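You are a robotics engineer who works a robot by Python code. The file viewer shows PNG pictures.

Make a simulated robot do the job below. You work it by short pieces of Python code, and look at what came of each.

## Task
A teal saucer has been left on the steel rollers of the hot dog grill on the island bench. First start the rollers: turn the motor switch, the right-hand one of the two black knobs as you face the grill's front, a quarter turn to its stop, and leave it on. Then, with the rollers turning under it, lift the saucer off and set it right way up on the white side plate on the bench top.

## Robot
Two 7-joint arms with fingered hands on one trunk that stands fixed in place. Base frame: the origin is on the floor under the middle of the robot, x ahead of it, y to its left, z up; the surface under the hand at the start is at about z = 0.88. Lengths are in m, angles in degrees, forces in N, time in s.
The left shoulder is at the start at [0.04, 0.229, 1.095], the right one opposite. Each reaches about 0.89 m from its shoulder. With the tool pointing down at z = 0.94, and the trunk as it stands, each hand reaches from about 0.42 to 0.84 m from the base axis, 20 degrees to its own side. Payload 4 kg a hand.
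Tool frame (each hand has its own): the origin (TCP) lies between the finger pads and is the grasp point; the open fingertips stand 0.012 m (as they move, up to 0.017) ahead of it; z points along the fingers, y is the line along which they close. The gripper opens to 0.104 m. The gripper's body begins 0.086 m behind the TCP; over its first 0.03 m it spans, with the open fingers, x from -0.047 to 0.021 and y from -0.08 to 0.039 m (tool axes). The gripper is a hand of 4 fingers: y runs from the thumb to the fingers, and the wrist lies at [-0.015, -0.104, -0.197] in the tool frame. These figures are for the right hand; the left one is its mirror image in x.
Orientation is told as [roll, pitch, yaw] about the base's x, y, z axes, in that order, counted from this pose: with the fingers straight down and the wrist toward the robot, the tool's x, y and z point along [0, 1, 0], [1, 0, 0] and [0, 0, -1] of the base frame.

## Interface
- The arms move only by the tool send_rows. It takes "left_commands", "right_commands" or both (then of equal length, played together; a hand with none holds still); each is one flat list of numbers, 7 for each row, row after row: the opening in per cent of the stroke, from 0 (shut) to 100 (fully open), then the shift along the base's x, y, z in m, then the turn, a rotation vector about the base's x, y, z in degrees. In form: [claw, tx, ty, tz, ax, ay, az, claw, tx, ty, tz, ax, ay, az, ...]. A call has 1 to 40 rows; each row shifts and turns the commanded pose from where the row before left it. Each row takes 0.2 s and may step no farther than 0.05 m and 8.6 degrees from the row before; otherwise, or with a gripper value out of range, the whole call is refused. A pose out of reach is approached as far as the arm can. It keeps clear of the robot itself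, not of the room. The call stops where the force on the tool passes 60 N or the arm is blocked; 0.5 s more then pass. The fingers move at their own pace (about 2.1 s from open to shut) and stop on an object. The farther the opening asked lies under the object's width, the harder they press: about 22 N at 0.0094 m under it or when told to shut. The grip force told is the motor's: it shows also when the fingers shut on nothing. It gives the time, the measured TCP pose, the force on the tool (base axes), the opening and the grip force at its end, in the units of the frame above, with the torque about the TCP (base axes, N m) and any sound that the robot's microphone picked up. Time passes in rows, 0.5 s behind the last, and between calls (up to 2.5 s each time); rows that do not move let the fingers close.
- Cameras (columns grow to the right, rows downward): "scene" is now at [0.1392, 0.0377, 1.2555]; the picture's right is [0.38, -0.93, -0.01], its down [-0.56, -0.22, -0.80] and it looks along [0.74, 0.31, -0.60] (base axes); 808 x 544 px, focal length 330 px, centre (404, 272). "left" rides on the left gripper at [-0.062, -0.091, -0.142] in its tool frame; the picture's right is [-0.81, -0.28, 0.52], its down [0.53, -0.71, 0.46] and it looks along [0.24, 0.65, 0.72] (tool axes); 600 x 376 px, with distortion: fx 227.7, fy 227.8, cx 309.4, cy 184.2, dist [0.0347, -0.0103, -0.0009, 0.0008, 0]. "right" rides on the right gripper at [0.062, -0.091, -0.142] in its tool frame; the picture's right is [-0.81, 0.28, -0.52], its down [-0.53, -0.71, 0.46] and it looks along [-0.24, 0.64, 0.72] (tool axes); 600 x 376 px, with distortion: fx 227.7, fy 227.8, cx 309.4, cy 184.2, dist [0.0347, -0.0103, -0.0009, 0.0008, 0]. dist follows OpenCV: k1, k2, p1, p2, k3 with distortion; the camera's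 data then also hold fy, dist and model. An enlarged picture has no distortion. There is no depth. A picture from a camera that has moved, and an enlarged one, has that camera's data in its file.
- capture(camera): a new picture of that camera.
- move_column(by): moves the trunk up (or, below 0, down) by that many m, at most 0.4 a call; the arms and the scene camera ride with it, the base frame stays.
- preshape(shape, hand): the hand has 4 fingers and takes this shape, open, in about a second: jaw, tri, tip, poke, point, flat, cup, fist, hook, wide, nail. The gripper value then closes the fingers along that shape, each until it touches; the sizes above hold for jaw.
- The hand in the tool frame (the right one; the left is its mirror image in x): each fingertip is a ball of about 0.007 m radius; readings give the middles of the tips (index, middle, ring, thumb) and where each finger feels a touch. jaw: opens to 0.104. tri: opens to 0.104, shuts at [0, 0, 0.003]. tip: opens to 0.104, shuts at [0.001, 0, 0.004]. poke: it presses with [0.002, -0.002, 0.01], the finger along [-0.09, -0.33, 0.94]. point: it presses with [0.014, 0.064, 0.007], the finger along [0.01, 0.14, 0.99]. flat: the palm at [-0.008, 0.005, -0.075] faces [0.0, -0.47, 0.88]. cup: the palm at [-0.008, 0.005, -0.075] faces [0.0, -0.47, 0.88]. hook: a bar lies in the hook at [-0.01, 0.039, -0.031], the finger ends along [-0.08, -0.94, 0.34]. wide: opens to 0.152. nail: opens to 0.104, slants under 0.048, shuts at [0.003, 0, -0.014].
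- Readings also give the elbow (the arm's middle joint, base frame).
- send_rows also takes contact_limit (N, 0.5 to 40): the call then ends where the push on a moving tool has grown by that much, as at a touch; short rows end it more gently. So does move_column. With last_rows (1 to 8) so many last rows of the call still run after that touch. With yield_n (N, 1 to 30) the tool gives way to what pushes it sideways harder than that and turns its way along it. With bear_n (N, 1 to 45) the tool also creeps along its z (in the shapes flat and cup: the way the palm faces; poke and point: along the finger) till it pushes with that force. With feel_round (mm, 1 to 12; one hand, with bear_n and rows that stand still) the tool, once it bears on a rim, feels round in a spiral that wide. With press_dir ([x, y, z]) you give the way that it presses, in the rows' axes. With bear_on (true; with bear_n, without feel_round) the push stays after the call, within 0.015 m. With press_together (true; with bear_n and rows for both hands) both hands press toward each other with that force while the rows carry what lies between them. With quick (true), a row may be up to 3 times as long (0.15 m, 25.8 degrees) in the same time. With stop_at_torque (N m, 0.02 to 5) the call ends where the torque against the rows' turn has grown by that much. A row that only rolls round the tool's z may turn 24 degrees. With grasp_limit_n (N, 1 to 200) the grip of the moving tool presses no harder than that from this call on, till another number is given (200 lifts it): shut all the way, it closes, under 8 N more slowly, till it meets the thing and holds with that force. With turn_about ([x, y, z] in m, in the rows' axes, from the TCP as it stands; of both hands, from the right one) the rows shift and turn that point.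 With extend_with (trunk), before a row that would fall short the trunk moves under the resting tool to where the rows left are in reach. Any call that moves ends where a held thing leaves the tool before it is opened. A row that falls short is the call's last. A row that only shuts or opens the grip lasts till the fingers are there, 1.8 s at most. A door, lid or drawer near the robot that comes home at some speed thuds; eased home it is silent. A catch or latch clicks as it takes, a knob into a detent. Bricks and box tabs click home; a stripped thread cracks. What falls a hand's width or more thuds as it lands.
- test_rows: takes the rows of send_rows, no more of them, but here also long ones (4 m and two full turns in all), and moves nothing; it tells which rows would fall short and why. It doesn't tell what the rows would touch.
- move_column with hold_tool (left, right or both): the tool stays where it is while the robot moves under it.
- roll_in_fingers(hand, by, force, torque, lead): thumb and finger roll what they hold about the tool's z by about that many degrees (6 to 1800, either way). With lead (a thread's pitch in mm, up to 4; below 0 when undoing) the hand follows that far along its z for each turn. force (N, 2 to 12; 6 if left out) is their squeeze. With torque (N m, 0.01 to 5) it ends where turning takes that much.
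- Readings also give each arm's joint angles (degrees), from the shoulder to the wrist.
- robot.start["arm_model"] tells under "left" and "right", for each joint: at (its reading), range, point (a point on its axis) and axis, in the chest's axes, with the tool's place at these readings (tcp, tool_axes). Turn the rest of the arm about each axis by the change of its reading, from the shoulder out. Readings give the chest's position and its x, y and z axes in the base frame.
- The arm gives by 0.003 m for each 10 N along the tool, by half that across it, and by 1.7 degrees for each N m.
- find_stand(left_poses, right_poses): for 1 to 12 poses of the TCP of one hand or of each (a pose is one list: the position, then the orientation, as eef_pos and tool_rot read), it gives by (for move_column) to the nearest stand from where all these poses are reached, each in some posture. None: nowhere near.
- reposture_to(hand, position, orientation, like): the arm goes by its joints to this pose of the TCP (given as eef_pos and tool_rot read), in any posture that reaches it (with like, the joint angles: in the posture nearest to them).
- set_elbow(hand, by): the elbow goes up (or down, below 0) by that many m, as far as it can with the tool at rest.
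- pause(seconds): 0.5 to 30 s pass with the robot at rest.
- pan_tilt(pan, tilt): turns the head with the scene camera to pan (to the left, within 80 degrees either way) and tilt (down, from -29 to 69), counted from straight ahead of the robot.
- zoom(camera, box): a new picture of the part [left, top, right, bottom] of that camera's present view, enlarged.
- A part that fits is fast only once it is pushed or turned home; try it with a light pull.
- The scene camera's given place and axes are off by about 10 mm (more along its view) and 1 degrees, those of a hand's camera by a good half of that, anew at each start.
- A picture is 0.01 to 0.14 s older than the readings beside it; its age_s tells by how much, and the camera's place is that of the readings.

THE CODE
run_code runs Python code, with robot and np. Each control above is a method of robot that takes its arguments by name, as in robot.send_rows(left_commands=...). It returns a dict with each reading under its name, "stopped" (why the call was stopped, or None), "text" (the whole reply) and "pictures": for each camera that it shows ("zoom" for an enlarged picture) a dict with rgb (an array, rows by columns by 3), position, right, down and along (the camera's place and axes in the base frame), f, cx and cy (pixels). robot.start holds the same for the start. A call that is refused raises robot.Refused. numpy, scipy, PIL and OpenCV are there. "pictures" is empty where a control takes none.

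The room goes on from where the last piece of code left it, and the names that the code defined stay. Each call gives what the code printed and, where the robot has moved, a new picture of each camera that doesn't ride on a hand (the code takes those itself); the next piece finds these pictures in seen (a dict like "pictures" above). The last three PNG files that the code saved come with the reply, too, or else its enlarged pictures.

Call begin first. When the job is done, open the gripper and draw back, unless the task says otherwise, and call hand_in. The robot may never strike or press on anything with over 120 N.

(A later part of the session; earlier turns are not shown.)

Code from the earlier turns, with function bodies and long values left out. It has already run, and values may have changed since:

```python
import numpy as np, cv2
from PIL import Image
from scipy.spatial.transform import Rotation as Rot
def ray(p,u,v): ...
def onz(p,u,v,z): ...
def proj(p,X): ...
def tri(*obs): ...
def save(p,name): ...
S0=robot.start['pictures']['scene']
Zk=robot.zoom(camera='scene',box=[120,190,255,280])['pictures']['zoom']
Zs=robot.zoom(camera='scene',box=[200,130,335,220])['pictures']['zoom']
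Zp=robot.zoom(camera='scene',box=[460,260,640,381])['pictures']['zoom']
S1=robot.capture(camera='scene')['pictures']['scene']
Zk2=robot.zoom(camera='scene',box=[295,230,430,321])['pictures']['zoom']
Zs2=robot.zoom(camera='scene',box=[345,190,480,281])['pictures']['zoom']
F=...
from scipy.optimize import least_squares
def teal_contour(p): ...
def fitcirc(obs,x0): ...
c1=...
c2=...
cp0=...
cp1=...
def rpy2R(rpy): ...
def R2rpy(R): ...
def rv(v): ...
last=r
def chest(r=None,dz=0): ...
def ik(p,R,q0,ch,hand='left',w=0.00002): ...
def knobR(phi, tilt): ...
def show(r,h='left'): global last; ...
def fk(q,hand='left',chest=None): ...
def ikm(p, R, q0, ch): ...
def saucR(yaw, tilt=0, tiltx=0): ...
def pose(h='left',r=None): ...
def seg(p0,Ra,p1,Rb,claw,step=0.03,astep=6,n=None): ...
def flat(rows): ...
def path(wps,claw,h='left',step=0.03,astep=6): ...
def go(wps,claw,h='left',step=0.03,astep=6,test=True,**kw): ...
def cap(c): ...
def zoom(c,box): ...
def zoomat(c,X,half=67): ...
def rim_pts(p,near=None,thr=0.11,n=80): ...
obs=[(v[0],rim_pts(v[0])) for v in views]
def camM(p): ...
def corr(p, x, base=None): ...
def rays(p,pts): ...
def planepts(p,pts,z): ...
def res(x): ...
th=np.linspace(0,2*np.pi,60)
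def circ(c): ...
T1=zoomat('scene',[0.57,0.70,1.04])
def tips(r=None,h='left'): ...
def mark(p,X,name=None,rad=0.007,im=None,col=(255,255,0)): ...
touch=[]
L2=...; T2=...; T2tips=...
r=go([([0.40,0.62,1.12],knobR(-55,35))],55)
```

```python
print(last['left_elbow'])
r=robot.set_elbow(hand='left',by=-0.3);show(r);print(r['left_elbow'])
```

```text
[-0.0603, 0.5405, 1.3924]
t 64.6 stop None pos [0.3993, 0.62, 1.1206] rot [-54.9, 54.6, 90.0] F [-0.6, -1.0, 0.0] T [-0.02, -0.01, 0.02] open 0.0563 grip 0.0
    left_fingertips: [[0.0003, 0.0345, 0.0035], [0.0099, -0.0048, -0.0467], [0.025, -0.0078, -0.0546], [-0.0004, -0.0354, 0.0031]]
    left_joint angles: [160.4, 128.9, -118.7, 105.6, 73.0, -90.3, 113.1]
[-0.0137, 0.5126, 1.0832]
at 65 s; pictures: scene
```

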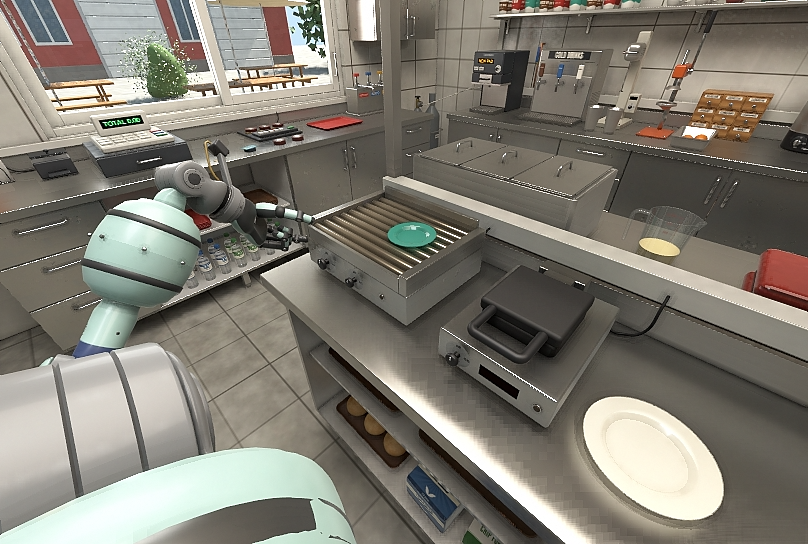

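```python
r=go([([0.34,0.64,1.18],knobR(-55,35))],55)
qa=np.array(last['left_joint angles'])
qb,e=ikm(np.array([0.34,0.64,1.18]),knobR(-55,35),np.array([-15,70,45,110,80,-80,110.]),chest())
print(qb,e)
for t in np.linspace(0,1,9):
    P,R,pts=fk(qa+(qb-qa)*t,'left',chest());print(P,pts[3],pts[5])
```

```text
t 66.1 stop None pos [0.3384, 0.6392, 1.1798] rot [-55.2, 55.1, 89.9] F [0.4, -0.4, -0.3] T [-0.01, -0.02, 0.01] open 0.0563 grip 0.0
    left_fingertips: [[0.0003, 0.0345, 0.0035], [0.0099, -0.0048, -0.0467], [0.025, -0.0078, -0.0546], [-0.0004, -0.0354, 0.0031]]
    left_joint angles: [147.1, 125.5, -101.0, 104.8, 83.5, -94.4, 112.2]
    left joints allow a turn about the tool's z of: [210.0, -90.0]
[-32.1251  56.4585  78.1677 105.4465  83.3223 -95.3284 114.8394] 4.2190562500255445e-07
[0.3308 0.6475 1.1705] [-0.0476  0.5268  1.1236] [0.1543 0.6635 1.326 ]
[0.3094 0.6732 1.2621] [-0.0667  0.5498  1.2057] [0.1421 0.6424 1.4255]
[0.3428 0.6462 1.3385] [-0.0426  0.5641  1.273 ] [0.1773 0.5961 1.4989]
[0.4003 0.5901 1.3725] [0.0071 0.5715 1.3063] [0.2301 0.5489 1.5304]
[0.4504 0.5341 1.3652] [0.059  0.5736 1.2994] [0.2765 0.5218 1.524 ]
[0.4766 0.5043 1.3307] [0.0903 0.5713 1.2587] [0.3033 0.5263 1.489 ]
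[0.4727 0.5153 1.2801] [0.0853 0.5644 1.2014] [0.3002 0.561  1.4343]
[0.4303 0.5662 1.223 ] [0.0391 0.5521 1.151 ] [0.2555 0.6117 1.3746]
[0.34 0.64 1.18] [-0.0398  0.5326  1.1309] [0.1658 0.6559 1.3382]
at 66 s; pictures: scene
```

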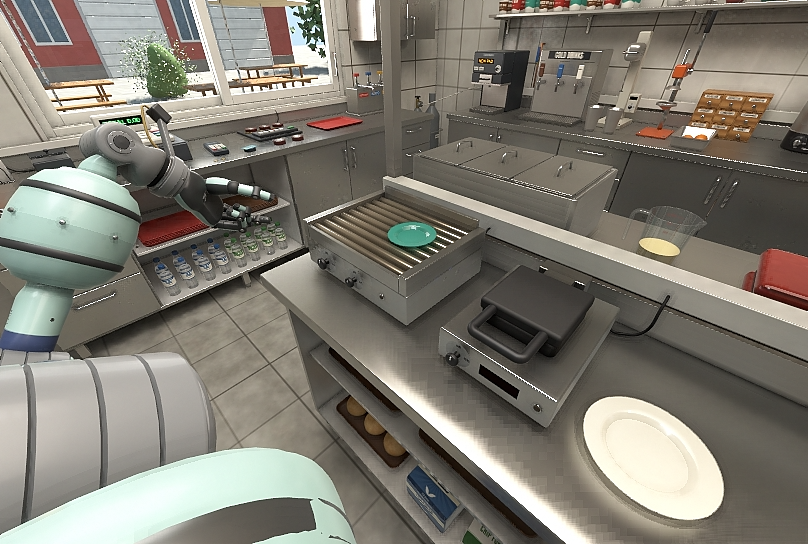

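```python
Pt=np.array([0.40,0.60,1.22])
qb,e=ikm(Pt,knobR(-55,35),np.array([-10,60,55,105,80,-90,110.]),chest());print(qb,e)
try:
    r=robot.reposture_to(hand='left',position=list(map(float,Pt)),orientation=[float(a) for a in R2rpy(knobR(-55,35))],like=[float(a) for a in qb]);show(r);print(r['left_elbow'])
except robot.Refused as ex: print('refused',ex)
```

```text
[-22.5215  64.755   67.6869 107.4123  81.7985 -95.3879 126.2305] 3.97862475473338e-07
t 73.3 stop None pos [0.4014, 0.6007, 1.219] rot [-54.8, 54.9, 90.3] F [-0.1, -0.4, 0.3] T [0.0, -0.02, -0.01] open 0.0563 grip 0.0
    left_fingertips: [[0.0003, 0.0345, 0.0035], [0.0099, -0.0048, -0.0467], [0.025, -0.0078, -0.0546], [-0.0004, -0.0354, 0.0031]]
    left_joint angles: [-19.6, 61.8, 67.3, 107.6, 79.8, -97.2, 123.8]
[0.0038, 0.5471, 1.1411]
at 73 s; pictures: scene
```

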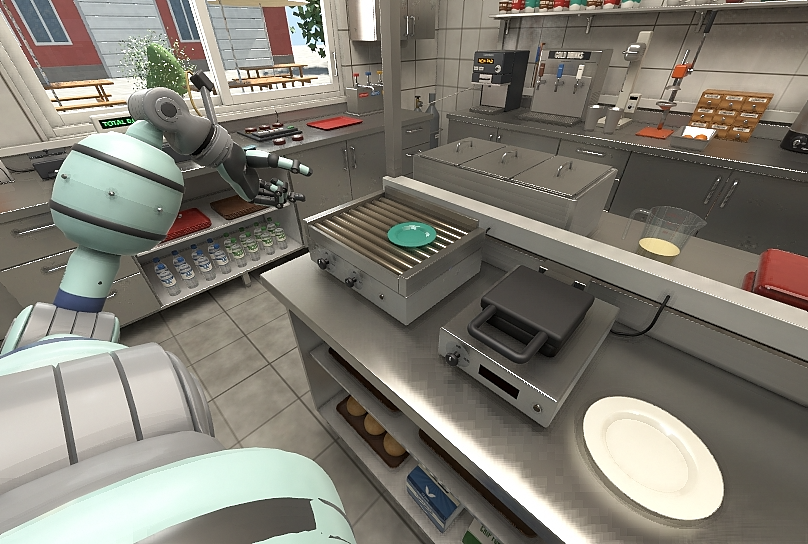

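```python
kviews=[]
Kg=np.array([0.485,0.62,0.943])
for P,R in [([0.41,0.64,1.02],knobR(-55,30)),([0.42,0.68,0.98],knobR(-40,25)),([0.43,0.63,0.98],knobR(0,30))]:
    r=go([(P,R)],55)
    if r is None or r['stopped']: break
    robot.pause(seconds=0.5);show(robot.send_rows(left_commands=[55,0,0,0,0,0,0]))
    a=cap('left');b=zoomat('left',Kg,75);c=zoomat('scene',np.array(P)*0.5+Kg*0.5)
    kviews.append((b,a,c,last))
im=np.vstack([np.hstack([v[1]['rgb'],v[0]['rgb'][:376]]) for v in kviews])
Image.fromarray(im).save('a.png')
im=np.vstack([mark(v[2],tips(v[3])) for v in kviews])
Image.fromarray(im).save('b.png')
```

```text
t 75.2 stop None pos [0.4096, 0.6407, 1.0212] rot [-60.1, 55.0, 89.5] F [0.0, 0.0, 0.4] T [0.01, 0.0, 0.02] open 0.0563 grip 0.1
    left_fingertips: [[0.0003, 0.0345, 0.0035], [0.0099, -0.0048, -0.0467], [0.025, -0.0078, -0.0546], [-0.0004, -0.0354, 0.0031]]
    left_joint angles: [-23.2, 43.8, 53.5, 100.0, 69.3, -72.9, 107.0]
    left joints allow a turn about the tool's z of: [180.0, -110.0]
t 75.9 stop None pos [0.4072, 0.6408, 1.0225] rot [-60.0, 55.1, 89.7] F [0.5, 1.0, 0.0] T [0.01, 0.02, -0.01] open 0.0563 grip 0.1
    left_mean force: [-0.35, 0.67, -0.35]
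    left_fingertips: [[0.0003, 0.0345, 0.0035], [0.0099, -0.0048, -0.0467], [0.025, -0.0078, -0.0546], [-0.0004, -0.0354, 0.0031]]
    left_joint angles: [-23.2, 43.8, 53.6, 100.0, 69.2, -73.0, 107.1]
    left joints allow a turn about the tool's z of: [180.0, -110.0]
t 77.0 stop None pos [0.4221, 0.6799, 0.9784] rot [-65.0, 39.7, 89.9] F [0.4, 0.1, 0.3] T [-0.03, -0.04, 0.01] open 0.0563 grip 0.1
    left_fingertips: [[0.0003, 0.0345, 0.0035], [0.0099, -0.0048, -0.0467], [0.025, -0.0078, -0.0546], [-0.0004, -0.0354, 0.0031]]
    left_joint angles: [-21.5, 40.0, 48.0, 96.5, 55.9, -56.8, 100.4]
    left joints allow a turn about the tool's z of: [40.0, -110.0]
t 77.7 stop None pos [0.4217, 0.6796, 0.9784] rot [-64.9, 40.0, 90.0] F [-0.1, -0.2, 0.3] T [-0.01, -0.02, -0.01] open 0.0563 grip 0.2
    left_mean force: [-0.54, 0.1, 0.0]
    left_fingertips: [[0.0003, 0.0345, 0.0035], [0.0099, -0.0048, -0.0467], [0.025, -0.0078, -0.0546], [-0.0004, -0.0354, 0.0031]]
    left_joint angles: [-21.5, 39.9, 48.0, 96.6, 55.8, -56.9, 100.6]
    left joints allow a turn about the tool's z of: [40.0, -110.0]
t 80.1 stop None pos [0.4293, 0.6291, 0.9802] rot [-60.1, 0.0, 90.2] F [0.0, -0.1, 0.5] T [0.02, 0.01, -0.01] open 0.0563 grip 0.0
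    left_fingertips: [[0.0003, 0.0345, 0.0035], [0.0099, -0.0048, -0.0467], [0.025, -0.0078, -0.0546], [-0.0004, -0.0354, 0.0031]]
    left_joint angles: [-22.7, 29.0, 37.7, 114.1, 8.0, -46.3, 102.9]
    left joints allow a turn about the tool's z of: [330.0, -120.0]
t 80.9 stop None pos [0.4292, 0.6293, 0.9802] rot [-60.1, 0.0, 90.2] F [0.2, 0.2, -0.7] T [0.01, 0.0, -0.02] open 0.0563 grip 0.0
    left_mean force: [0.33, 0.28, -0.17]
    left_fingertips: [[0.0003, 0.0345, 0.0035], [0.0099, -0.0048, -0.0467], [0.025, -0.0078, -0.0546], [-0.0004, -0.0354, 0.0031]]
    left_joint angles: [-22.7, 29.1, 37.7, 114.1, 8.0, -46.4, 102.9]
    left joints allow a turn about the tool's z of: [330.0, -120.0]
at 81 s; pictures: scene, a.png, b.png
```

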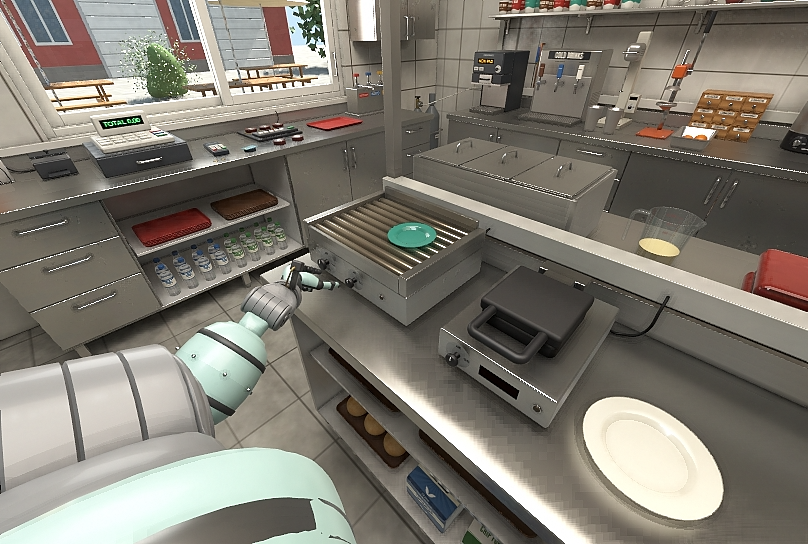

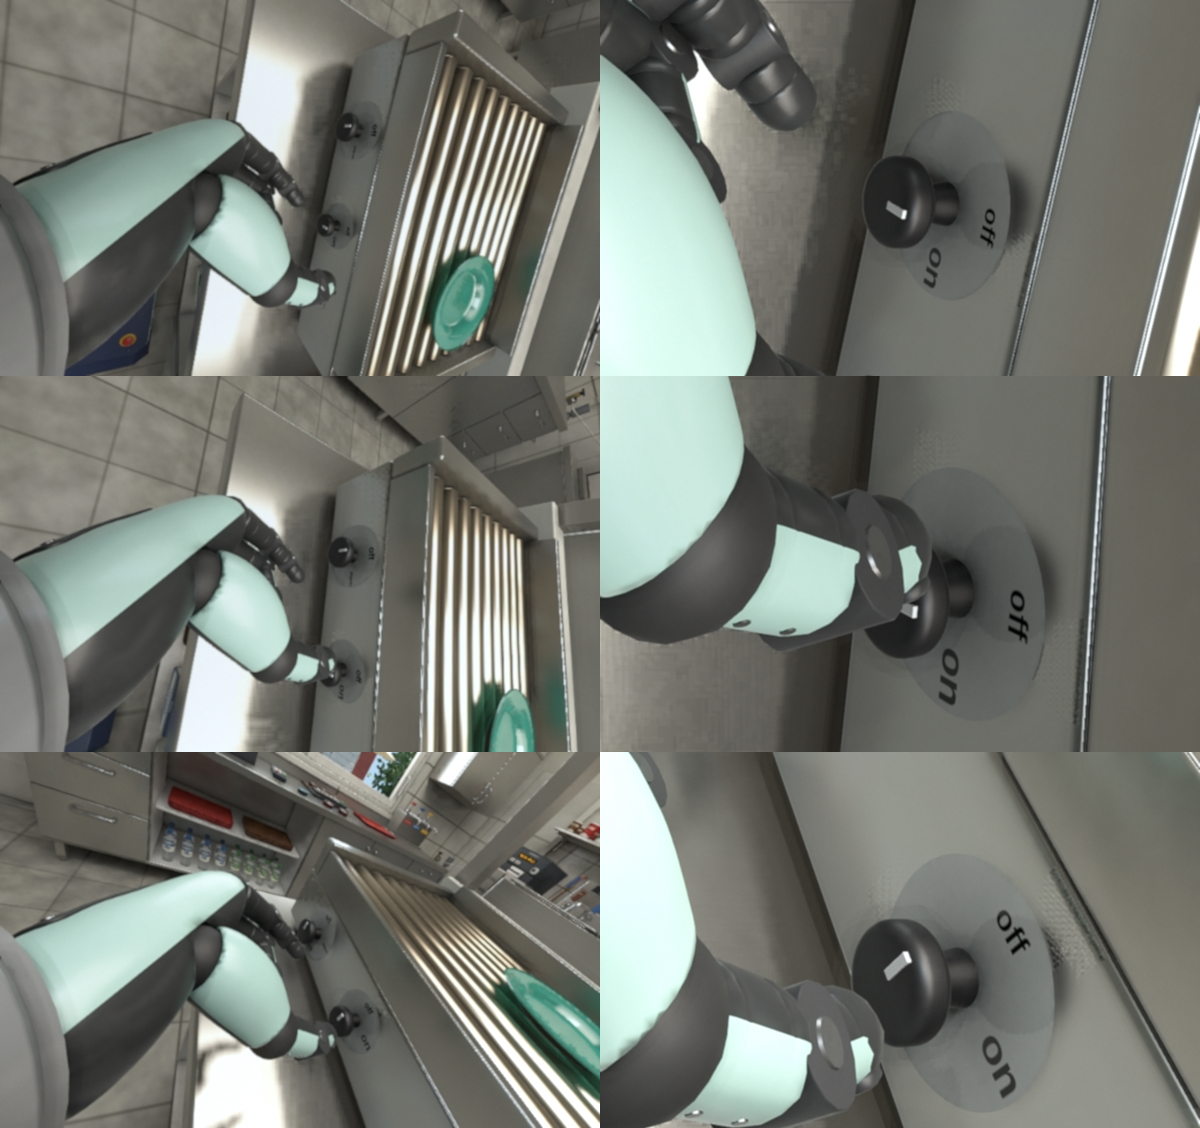

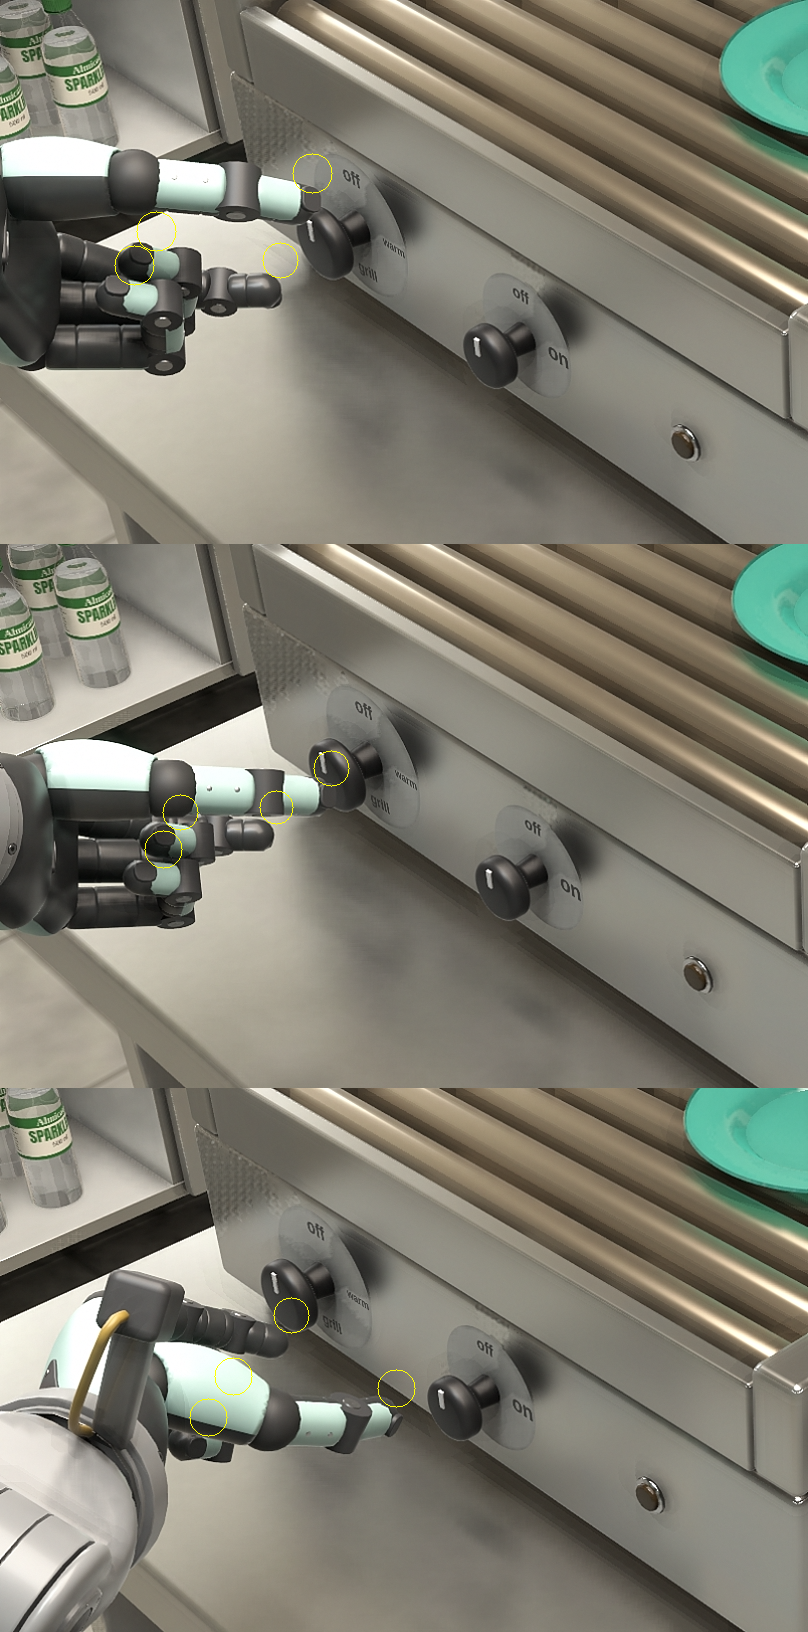

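```python
PF={k:[('s',)+o for o in v] for k,v in F.items() if k not in('bench',)}
kv=[v[0] for v in kviews]
PF['mark']+=[('l',kv[0],296,209),('l',kv[2],297,213)]
PF['off']+=[('l',kv[0],389,227),('l',kv[1],418,241),('l',kv[2],412,180)]
PF['on']+=[('l',kv[0],334,268),('l',kv[1],350,301),('l',kv[2],398,314)]
PF['offH']+=[('l',kviews[0][1],374,130),('l',kviews[1][1],371,553-376)]
PF['heatmark']+=[('l',kviews[0][1],347,128),('l',kviews[1][1],343,550-376)]
known=[('s',kviews[0][2],262,291,tips(kviews[0][3])[0]),('s',kviews[1][2],255,289,tips(kviews[1][3])[0]),('s',kviews[2][2],270,253,tips(kviews[2][3])[0]),
 ('s',kviews[2][2],384,331,tips(kviews[2][3])[3]),('s',T2,308,281,T2tips[2]),('s',T2,345,283,T2tips[1]),
 ('l',L2,297,192,T2tips[0]),('l',L2,226,239,T2tips[1]),('l',kv[0],186,101,tips(kviews[0][3])[0])]
def clean(p,pts):
    e=cv2.fitEllipse(pts.astype(np.float32))
    for _ in range(4):
        (cx,cy),(a,b),an=e;c,s_=np.cos(np.radians(an)),np.sin(np.radians(an));d=pts-[cx,cy]
        rr=np.hypot((d@[c,s_])/(a/2),(d@[-s_,c])/(b/2));k=np.abs(rr-1)<=np.percentile(np.abs(rr-1),70)
        e=cv2.fitEllipse(pts[k].astype(np.float32))
    return pts[k]
rimobs=[('l',p,clean(p,pts)) for p,pts in obs]+[('s',Zs,np.array(c1,float)),('s',Zs2,np.array(c2,float))]
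names=list(PF)
def rimres(p,pts,c,thick=0.002):
    # angular distance of the points to the silhouette of a rim band
    out=[]
    for dz_ in (0,-thick):
        P=planepts(p,pts,c[2]+dz_);d=P[:,:2]-c[:2];n=np.linalg.norm(d,axis=1)
        Q=np.c_[c[:2]+d/n[:,None]*c[3],P[:,2]];T=np.c_[-d[:,1],d[:,0],0*n]/n[:,None]
        v=Q-p['position'];N=np.cross(v,T);N/=np.linalg.norm(N,axis=1)[:,None]
        out.append(np.sign(n-c[3])*np.abs(((P-Q)*N).sum(1))/np.linalg.norm(v,axis=1))
    return np.minimum(*out)
def bres(x):
    X={'s':x[:6],'l':x[6:12]};c=x[12:16];out=[]
    for i,k in enumerate(names):
        for cam,p,u,v in PF[k]:
            out+=list((proj(corr(p,X[cam]),x[16+3*i:19+3*i])[0]-[u,v])/p['f']/(0.0015 if cam=='s' else 0.004))
    for cam,p,u,v,P in known:
        out+=list((proj(corr(p,X[cam]),P)[0]-[u,v])/p['f']/(0.003 if cam=='s' else 0.010))
    for cam,p,pts in rimobs:
        out+=list(rimres(corr(p,X[cam]),pts,c)/(0.0015 if cam=='s' else 0.004)*np.sqrt(5/len(pts)))
    out+=list(x[:3]/0.012)+list(x[3:6]/[0.006,0.006,0.010])+list(x[6:9]/0.007)+list(x[9:12]/[0.003,0.003,0.005])
    return np.array(out)
x0=np.r_[np.zeros(12),0.65,0.56,1.035,0.062,np.concatenate([tri(*F[k])[0] for k in names])]
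sol=least_squares(bres,x0,loss='soft_l1',x_scale=0.005)
XS,XL,SC=sol.x[:6],sol.x[6:12],sol.x[12:16]
print(np.degrees(XS[:3]),XS[3:],np.degrees(XL[:3]),XL[3:],SC,np.sqrt(np.mean(bres(sol.x)**2)))
for i,k in enumerate(names): print(k,sol.x[16+3*i:19+3*i])
print(bres(sol.x)[:90].round(1))
cov=np.linalg.inv(sol.jac.T@sol.jac);print(np.sqrt(np.diag(cov))[:19])
```

```text
[0.4954 0.3606 0.1308] [ 0.0049 -0.0033 -0.0121] [0.1618 0.0919 0.1249] [-0.0009 -0.0024  0.011 ] [0.6505 0.5622 1.0348 0.0617] 0.41220887606140105
mark [0.4785 0.6203 0.9467]
heatmark [0.4775 0.7381 0.9494]
lamp [0.5017 0.5199 0.9395]
off [0.5032 0.6201 0.9598]
on [0.5033 0.5988 0.9389]
offH [0.5033 0.7401 0.9644]
corner [0.5089 0.4444 1.0287]
back [0.7961 0.4678 1.0487]
frontwall [0.5072 0.4669 1.0194]
fl [0.5093 0.445  0.9779]
backL [0.791  0.8131 1.0499]
[-0.1  0.3 -0.1  0.5  0.2  0.1  0.4 -0.3 -0.1 -0.8  0.3  0.4  0.6 -1.9 -1.3  1.4 -0.   0.   0.  -0.  -0.   0.  -0.  -0.   0.2  0.2 -0.9 -0.2  0.5 -0.2  0.
  0.2 -0.1 -0.3 -0.  -0.  -1.  -0.1  0.9 -0.2 -0.1 -0.2  0.2  0.3  0.4 -0.2 -0.4  0.2 -0.   0.   0.  -0.   0.5 -0.1 -0.6  0.   0.1 -0.  -0.1  0.  -0.3  0.1
  0.4 -0.1 -0.1  0.   0.1 -0.   0.  -0.6  0.6  0.1  0.4  0.1 -1.3 -0.8  0.4  0.4  0.3  0.  -0.2  1.2 -0.9  1.1 -0.1 -0.1  0.5  0.4  0.4  0.4]
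[0.0047 0.0059 0.003  0.005  0.0042 0.0013 0.0051 0.005  0.0047 0.0012 0.0013 0.0016 0.0006 0.0007 0.0008 0.0004 0.0011 0.001  0.0011]
at 81 s; pictures: none, as the robot has not moved
```

```python
def cS(p): return corr(p,XS)
def cL(p): return corr(p,XL)
def ring(x,y,z,r_): return np.c_[np.full(60,x),y+r_*np.cos(th),z+r_*np.sin(th)]
def dots(p,X,im=None,col=(255,255,0)):
    im=p['rgb'].copy() if im is None else im
    for u in proj(p,X):
        if np.all(np.abs(u)<5000): cv2.circle(im,(int(round(u[0])),int(round(u[1]))),1,col,-1)
    return im
ims=[]
for p in [cL(kv[0]),cL(kv[2]),cS(Zk),cS(Zk2)]:
    im=dots(p,ring(0.485,0.620,0.9395,0.015));im=dots(p,ring(0.503,0.620,0.9395,0.031),im,(255,0,0))
    u,v=proj(p,[0.49,0.62,0.94])[0].astype(int)
    v=int(np.clip(v,150,im.shape[0]-150))
    ims.append(cv2.resize(im[v-150:v+150,u-150:u+150],None,fx=2,fy=2,interpolation=cv2.INTER_CUBIC))
Image.fromarray(np.vstack([np.hstack(ims[:2]),np.hstack(ims[2:])])).save('a.png')
print(fitcirc([(cS(Zp),cp0),(cS(S1),cp1)],[0.55,0,0.9,0.09]))
print(tri((cS(S0),51,268),(cS(S1),260,275)))
for u,v in [(400,398),(800,540),(200,324)]: print(onz(cS(S0),u,v,0.882))
```

```text
(array([ 0.5709, -0.031 ,  0.9067,  0.0942]), np.float64(0.0007320403509032888))
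(array([0.3718, 0.9025, 0.8765]), [0.0021, 0.0021])
[0.3614 0.1281 0.882 ]
[ 0.3633 -0.2732  0.882 ]
[0.3649 0.4802 0.882 ]
at 81 s; pictures: a.png
```

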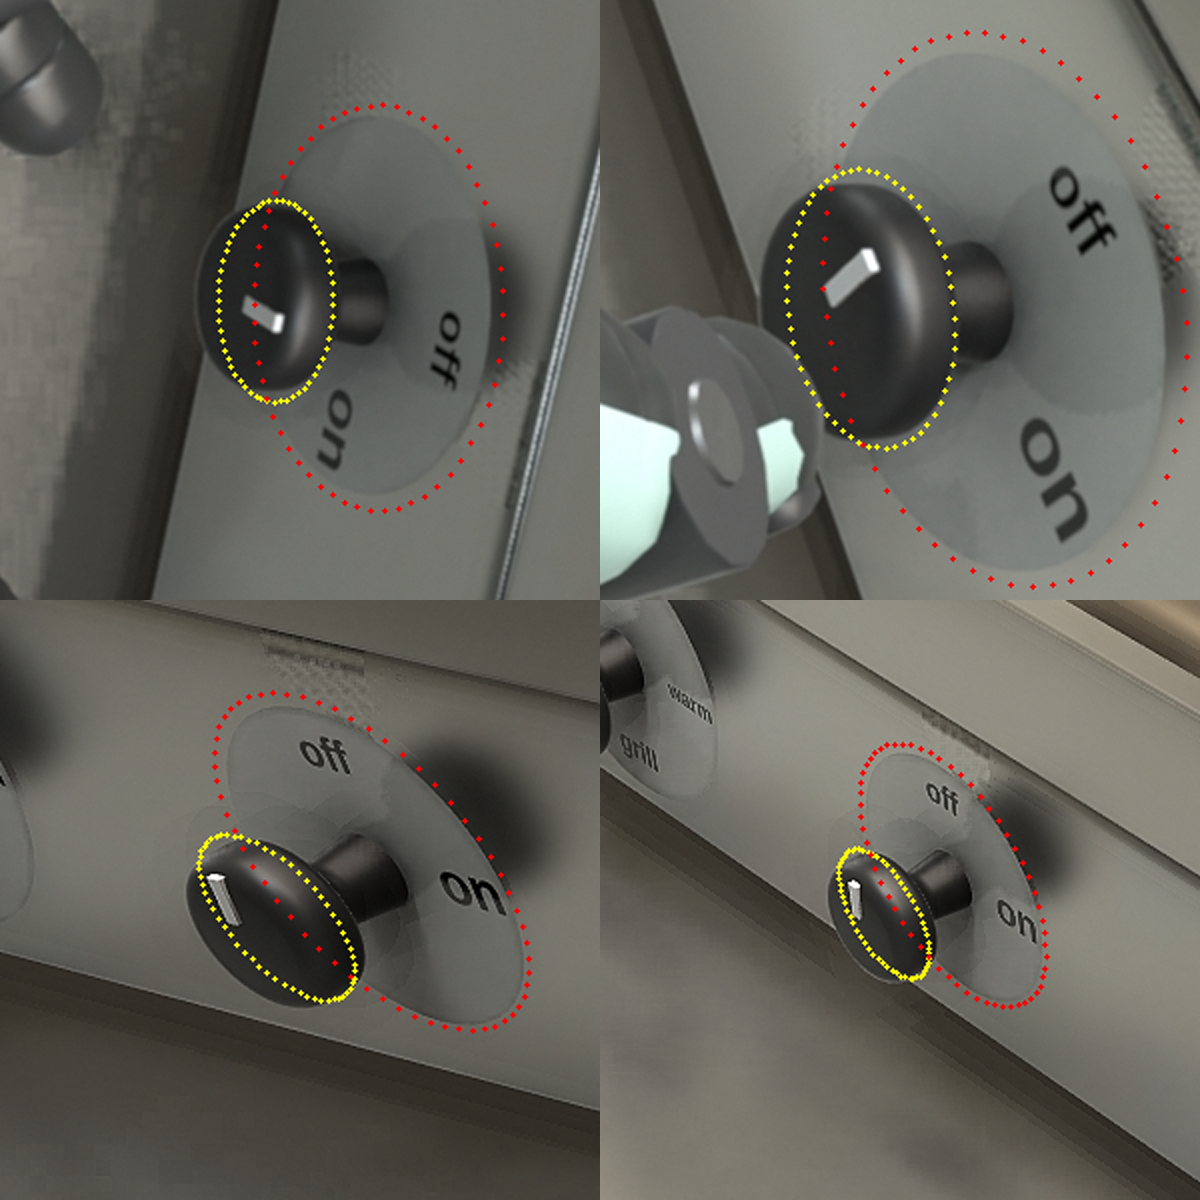

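```python
KC=np.array([0.485,0.620,0.939]);TILT=30
def kpose(phi,back=0,up=0):
    R=rv([0,0,0.8])@knobR(phi,TILT)
    return KC-R@np.array([0,0,0.003])+np.array([-back,0,up]),R
ims=[]
r=go([kpose(0,0.04,0.015),kpose(-25,0.04,0.015),kpose(-52,0.04,0.012)],50,contact_limit=6)
ims.append(zoom('scene',[215,225,385,339])['rgb'])
if not r['stopped']:
    r=go([kpose(p_,0.04,0.012) for p_ in (-30,-5,20,45)],50,contact_limit=6)
    ims.append(zoom('scene',[215,225,385,339])['rgb']);print(r['left_elbow'])
Image.fromarray(np.vstack(ims)).save('a.png')
save(cap('left'),'b.png')
print(robot.capture(camera='left').keys())
```

```text
t 84.5 stop None pos [0.4426, 0.6218, 0.9524] rot [-60.9, 51.9, 90.2] F [-0.5, 0.2, -1.4] T [0.01, -0.02, 0.0] open 0.0512 grip 0.1
    left_fingertips: [[-0.0007, 0.033, 0.0048], [0.0099, -0.0048, -0.0467], [0.025, -0.0078, -0.0546], [-0.0003, -0.0342, 0.0026]]
    left_joint angles: [-15.8, 37.1, 43.5, 97.3, 58.0, -65.9, 104.9]
    left joints allow a turn about the tool's z of: [50.0, -110.0]
t 88.8 stop None pos [0.4438, 0.6171, 0.9522] rot [-59.8, -45.1, 90.7] F [0.2, -0.3, -0.6] T [0.0, 0.01, -0.02] open 0.0512 grip 0.0
    left_fingertips: [[-0.0007, 0.033, 0.0048], [0.0099, -0.0048, -0.0467], [0.025, -0.0078, -0.0546], [-0.0003, -0.0342, 0.0026]]
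    left_joint angles: [-2.9, -1.2, 48.3, 100.7, -57.4, 1.7, 97.7]
    left joints allow a turn about the tool's z of: [270.0, -260.0]
[0.0413, 0.2453, 0.9282]
dict_keys(['stopped', 'text', 'taken', 'pictures'])
at 89 s; pictures: scene, a.png, b.png
```

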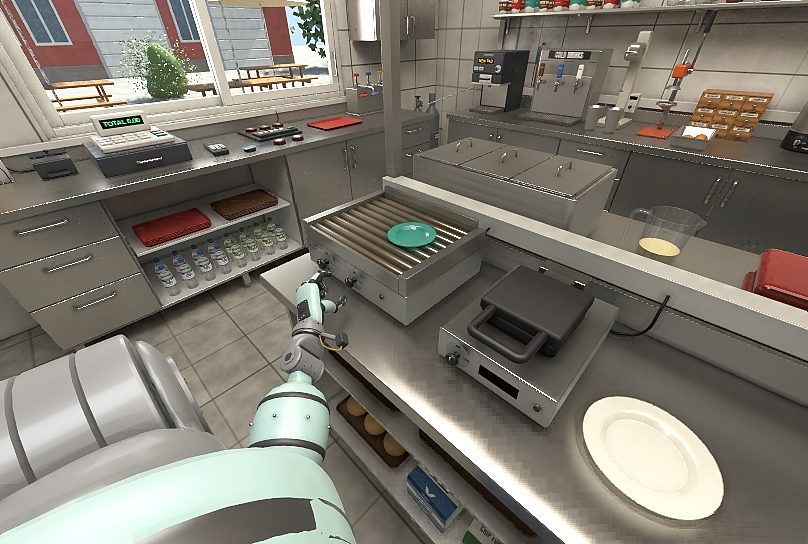

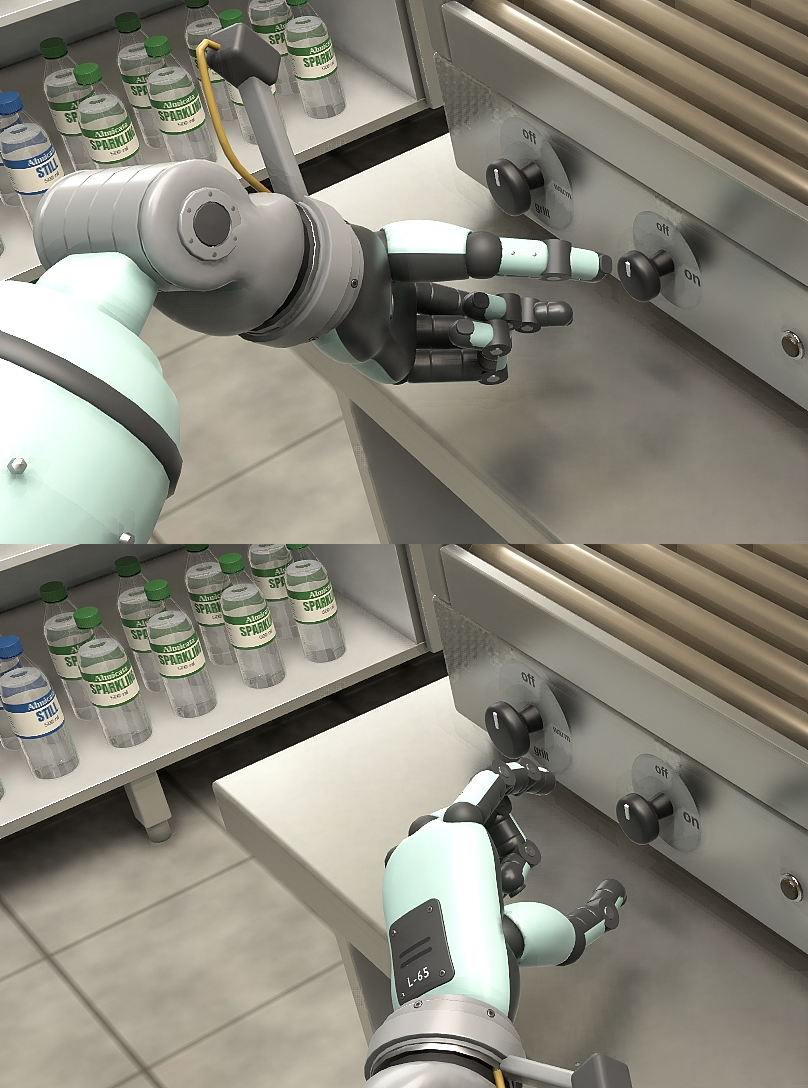

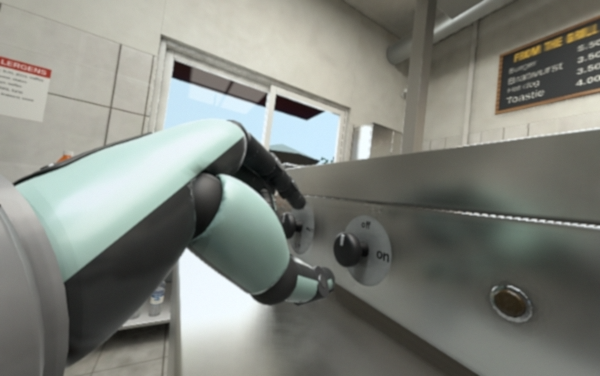

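```python
print(robot.capture(camera='left')['text'])
from scipy.spatial.transform import Slerp
def mixR(Ra,Rb,t): return Slerp([0,1],Rot.from_matrix([Ra,Rb]))(t).as_matrix()
RG=saucR(62,-8)
def transit():
    p,R=pose()
    rows=seg(p,R,[0.435,0.615,0.965],R,50,n=2)
    rows+=seg(np.array([0.435,0.615,0.965]),R,[0.43,0.60,1.06],mixR(R,RG,0.5),70,0.04,8.4)
    rows+=seg(np.array([0.43,0.60,1.06]),mixR(R,RG,0.5),[0.57,0.585,1.11],RG,100,0.04,8.4)
    return rows
rows=transit();print(len(rows),robot.test_rows(left_commands=flat(rows))['text'])
r=robot.send_rows(left_commands=flat(rows));show(r);print(r['left_elbow'])
r=robot.preshape(shape='wide',hand='left');show(r)
save(cap('left'),'a.png')
def gpose(c,R=RG,up=0):
    P=np.array([c[0],c[1],0])-R@np.array([0.005,0,-0.006]);P[2]=1.029+up
    return P,R
for x in [0.55,0.65,0.73]:
    for R in [saucR(62,-5),saucR(62,-8),saucR(62,-12)]:
        rows=path([gpose([x,0.562],R,0.05),gpose([x,0.562],R),gpose([x,0.562],R,0.06)],92)
        print(x,robot.test_rows(left_commands=flat(rows))['text'].split('\n')[0:-1])
```

```text
taken
10 every row is in reach
left fingertips at the last pose, as now bent (base frame): [[0.584, 0.614, 1.105], [0.553, 0.589, 1.155], [0.537, 0.594, 1.16], [0.553, 0.555, 1.106]]
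t 92.4 stop None pos [0.5689, 0.5841, 1.1081] rot [-7.8, -0.1, 62.2] F [0.5, 0.1, 0.2] T [-0.03, 0.03, -0.03] open 0.0992 grip 0.0
    left_fingertips: [[0.0008, 0.0576, 0.0016], [0.0099, -0.0048, -0.0467], [0.025, -0.0078, -0.0546], [-0.0006, -0.0602, 0.0024]]
    left_joint angles: [43.4, 60.5, -15.9, 89.6, 33.0, -96.1, 63.2]
    left joints allow a turn about the tool's z of: [120.0, -90.0]
[0.1848, 0.5256, 1.165]
t 93.3 stop None pos [0.5692, 0.583, 1.1073] rot [-7.8, -0.1, 62.2] F [-0.3, -0.2, 0.6] T [-0.03, 0.0, 0.01] open 0.1495 grip 0.1
    left_fingertips: [[-0.0068, 0.0816, -0.0135], [0.0115, 0.0809, -0.0121], [0.0291, 0.0788, -0.0147], [0.0011, -0.0835, -0.0136]]
    left_joint angles: [43.4, 60.5, -15.9, 89.5, 33.0, -96.1, 63.2]
0.55 ['every row is in reach']
0.55 ['every row is in reach']
0.55 ['every row is in reach']
0.65 ['every row is in reach']
0.65 ['every row is in reach']
0.65 ['every row is in reach']
0.73 ['left hand would fall short: row 6 (row 6: the arm is stretched; short by 0.004 m and 0.0 degrees; no clear posture reaches the last pose from here; it does with the tool turned by [26.0, -14.0, 3.0] degrees about the base axes; with extend_with the robot looks for a place from which the rows are in reach)']
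0.73 ['every row is in reach']
0.73 ['every row is in reach']
at 93 s; pictures: scene, a.png
```

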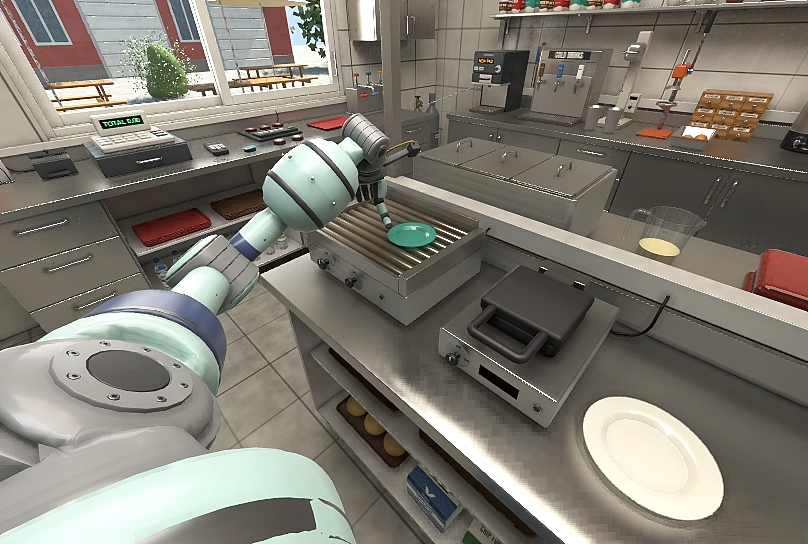

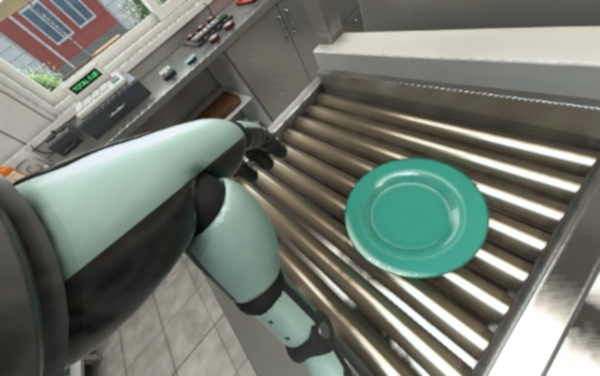

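```python
import time
RZ=1.034;RR=0.0617
gx=np.arange(0.42,0.83,0.001);gy=np.arange(0.43,0.80,0.001)
GX,GY=np.meshgrid(gx,gy,indexing='ij')
def fproj(p,X):
    c=(X-p['position'])@camM(p);zc=np.maximum(c[...,2],1e-3);x=c[...,0]/zc;y=c[...,1]/zc
    if p.get('dist') is not None:
        k1,k2,p1,p2,k3=p['dist'];r2=np.minimum(x*x+y*y,3.5);f=1+k1*r2+k2*r2*r2
        x,y=x*f+2*p1*x*y+p2*(r2+2*x*x),y*f+p1*(r2+2*y*y)+2*p2*x*y
    return (p['cx']+p['f']*x).astype(np.float32),(p['cy']+p.get('fy',p['f'])*y).astype(np.float32)
handmask=np.ones((376,600),np.uint8)
cv2.fillPoly(handmask,[np.array([(0,150),(150,120),(240,112),(280,135),(295,160),(272,178),(250,182),(280,225),(286,272),(335,315),(362,376),(300,376),(228,310),(185,262),(110,340),(70,376),(0,376)])],0)
ky,kx=np.mgrid[-70:71,-70:71];kr=np.hypot(kx,ky)*0.001
kin=np.clip(1-np.abs(kr-(RR-0.002))/0.002,0,1).astype(np.float32);kout=np.clip(1-np.abs(kr-(RR+0.002))/0.002,0,1).astype(np.float32)
kin/=kin.sum();kout/=kout.sum()
def find(p,cam='l',z=None):
    z=RZ if z is None else z
    p=cL(p) if cam=='l' else cS(p)
    u,v=fproj(p,np.stack([GX,GY,np.full_like(GX,z)],-1))
    top=cv2.remap(p['rgb'],u,v,cv2.INTER_LINEAR)
    m=handmask if (cam=='l' and p.get('dist') is not None) else np.ones(p['rgb'].shape[:2],np.uint8)
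    w=cv2.remap(m,u,v,cv2.INTER_NEAREST).astype(np.float32)
    a=top.astype(np.float32)
    s=np.clip((a[...,1]-a[...,0]-4)/50,0,1)
    s=np.maximum(s,((a[...,1]>200)&(a[...,1]-a[...,0]>12))*0.8).astype(np.float32)
    f=lambda im,k:cv2.filter2D(im,-1,k,borderType=cv2.BORDER_CONSTANT)
    wi,wo=f(w,kin),f(w,kout)
    sc=(f(s*w,kin)/(wi+1e-3)-f(s*w,kout)/(wo+1e-3))*np.sqrt(np.clip(np.minimum(wi,wo),0,1))
    i,j=np.unravel_index(np.argmax(sc),sc.shape)
    cv2.circle(top,(int(j),int(i)),62,(255,0,0),1)
    return np.array([gx[i],gy[j]]),float(sc[i,j]),top[::-1,::-1].copy()
t0=time.time();p=cap('left');t1=time.time();c,q,top=find(p);print(c,q,t1-t0,time.time()-t1)
tops=[top]
cs,qs,top=find(zoom('scene',[330,180,500,294]),'s');print(cs,qs);tops.append(top)
for up in [0.055,0.025]:
    r=go([gpose(c,RG,up)],93)
    p=cap('left');c2_,q,top=find(p);print(c2_,q);tops.append(top)
save(p,'b.png')
Image.fromarray(np.hstack(tops)).save('a.png')
mark(cS(zoomat('scene',[0.65,0.56,1.04])),tips(),'c.png');print(tips())
```

```text
[0.651 0.562] 0.7976601719856262 1.2015607357025146 0.15510296821594238
[0.652 0.563] 0.619059681892395
t 94.7 stop None pos [0.6567, 0.5611, 1.084] rot [-7.7, 0.0, 62.2] F [0.0, -0.4, 0.3] T [0.03, 0.02, -0.02] open 0.1422 grip 0.1
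    left_fingertips: [[-0.0067, 0.077, -0.0098], [0.0105, 0.0774, -0.0091], [0.0274, 0.078, -0.0132], [-0.0008, -0.0794, -0.0102]]
    left_joint angles: [57.1, 46.9, -24.7, 70.2, 22.8, -90.3, 59.4]
    left joints allow a turn about the tool's z of: [90.0, -50.0]
[0.65  0.563] 0.6143856644630432
t 96.4 stop None pos [0.6544, 0.5599, 1.0561] rot [-8.3, 0.2, 62.0] F [0.9, -0.2, 0.8] T [0.0, 0.02, -0.01] open 0.1421 grip 0.0
    left_fingertips: [[-0.0067, 0.077, -0.0098], [0.0105, 0.0774, -0.0091], [0.0268, 0.077, -0.0123], [-0.0008, -0.0794, -0.0102]]
    left_joint angles: [54.3, 48.0, -26.1, 70.9, 24.6, -87.3, 62.0]
    left joints allow a turn about the tool's z of: [90.0, -50.0]
[0.651 0.562] 0.6331353187561035
[[0.6952 0.6255 1.0665]
 [0.6804 0.6338 1.0633]
 [0.6656 0.6412 1.0641]
 [0.6165 0.4901 1.0666]]
at 96 s; pictures: scene, b.png, a.png, c.png
```

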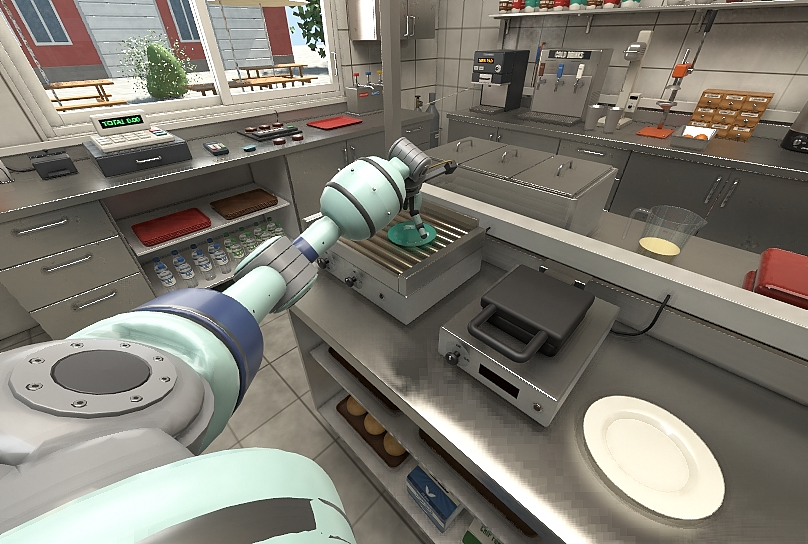

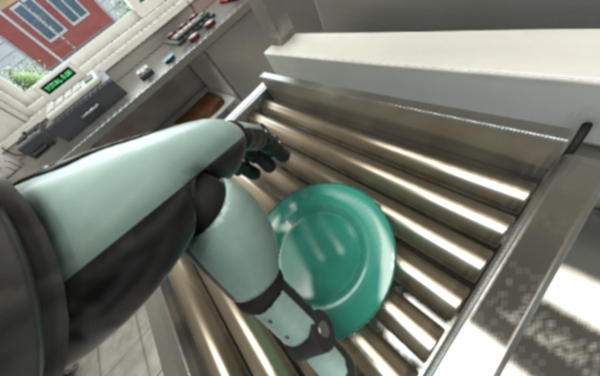

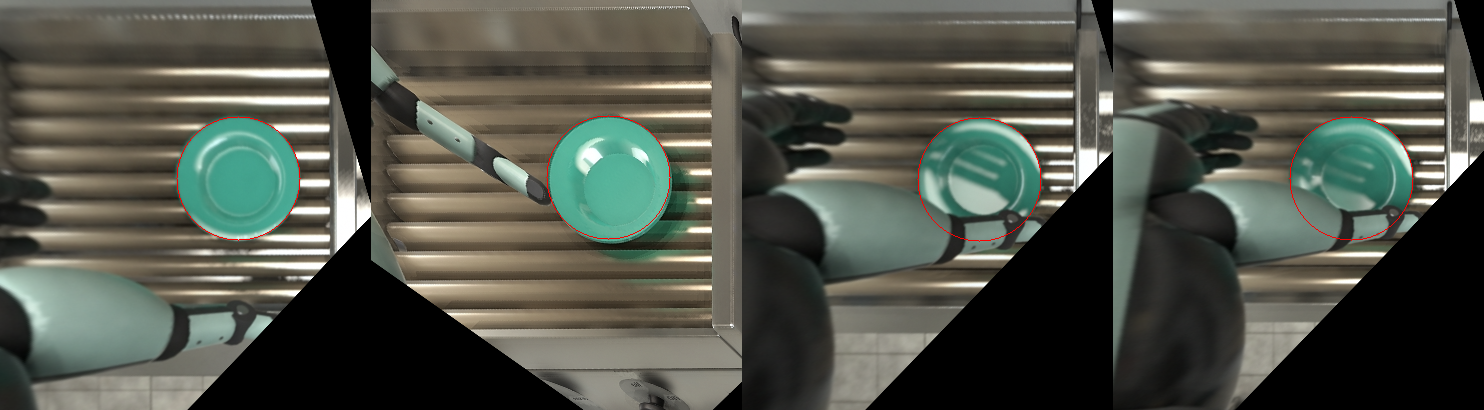

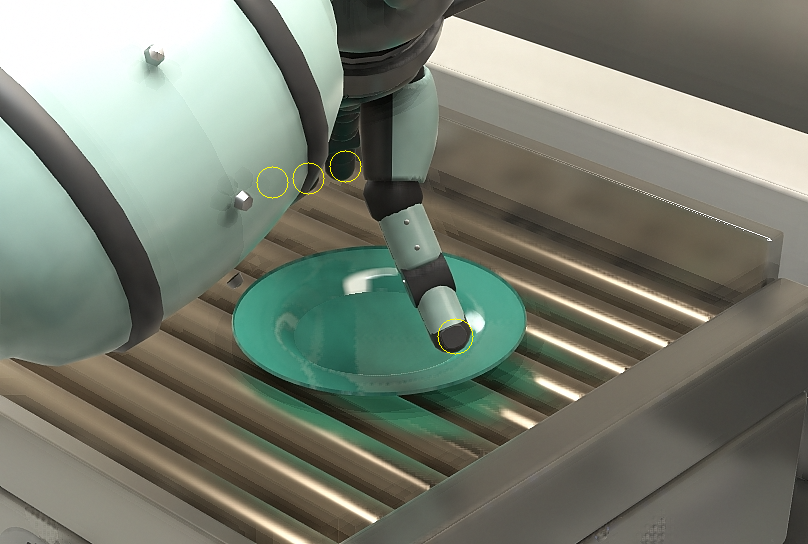

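```python
r=go([([0.64,0.55,1.13],RG),([0.58,0.28,1.13],saucR(30,-8)),([0.54,0.05,1.08],saucR(0,-8))],93,step=0.04)
print(r['left_elbow'])
pv=[]
a=cap('left');pv.append((a,zoomat('left',[0.571,-0.031,0.9],120)))
r=go([([0.50,0.04,0.99],saucR(0,-8))],93)
print(r['left_elbow'])
a=cap('left');pv.append((a,zoomat('left',[0.571,-0.031,0.9],140)))
r=robot.pan_tilt(pan=5,tilt=45);show(r)
PS=zoomat('scene',[0.571,-0.031,0.9],90);save(PS,'b.png')
Image.fromarray(np.vstack([np.hstack([v[0]['rgb'],v[1]['rgb'][:376]]) for v in pv])).save('a.png')
```

```text
t 99.9 stop None pos [0.538, 0.051, 1.079] rot [-8.1, -0.2, 0.0] F [0.2, -0.6, 0.3] T [0.0, 0.02, 0.0] open 0.1421 grip 0.0
    left_fingertips: [[-0.0067, 0.077, -0.0098], [0.0105, 0.0774, -0.0091], [0.0268, 0.077, -0.0123], [-0.0008, -0.0794, -0.0102]]
    left_joint angles: [52.8, 20.9, -45.6, 116.6, 30.6, -104.8, 59.6]
    left joints allow a turn about the tool's z of: [220.0, -110.0]
[0.3168, 0.3296, 1.0924]
t 101.9 stop None pos [0.5025, 0.0376, 0.9907] rot [-8.1, -0.1, -0.1] F [-0.3, -0.5, 0.6] T [0.03, 0.02, -0.01] open 0.1421 grip 0.0
    left_fingertips: [[-0.0067, 0.077, -0.0098], [0.0105, 0.0774, -0.0091], [0.0268, 0.077, -0.0123], [-0.0008, -0.0794, -0.0102]]
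    left_joint angles: [42.6, 23.2, -52.5, 120.4, 21.5, -98.0, 63.9]
    left joints allow a turn about the tool's z of: [230.0, -30.0]
[0.2744, 0.3419, 1.0466]
t 103.4 stop None pos [0.5027, 0.038, 0.991] rot [-8.1, -0.1, -0.1] F [-0.4, -0.9, 0.7] T [0.06, 0.01, -0.01] open 0.1421 grip 0.1
    left_fingertips: [[-0.0067, 0.077, -0.0098], [0.0105, 0.0774, -0.0091], [0.0268, 0.077, -0.0123], [-0.0008, -0.0794, -0.0102]]
    left_joint angles: [42.6, 23.3, -52.5, 120.4, 21.5, -98.0, 63.9]
at 103 s; pictures: scene, b.png, a.png
```

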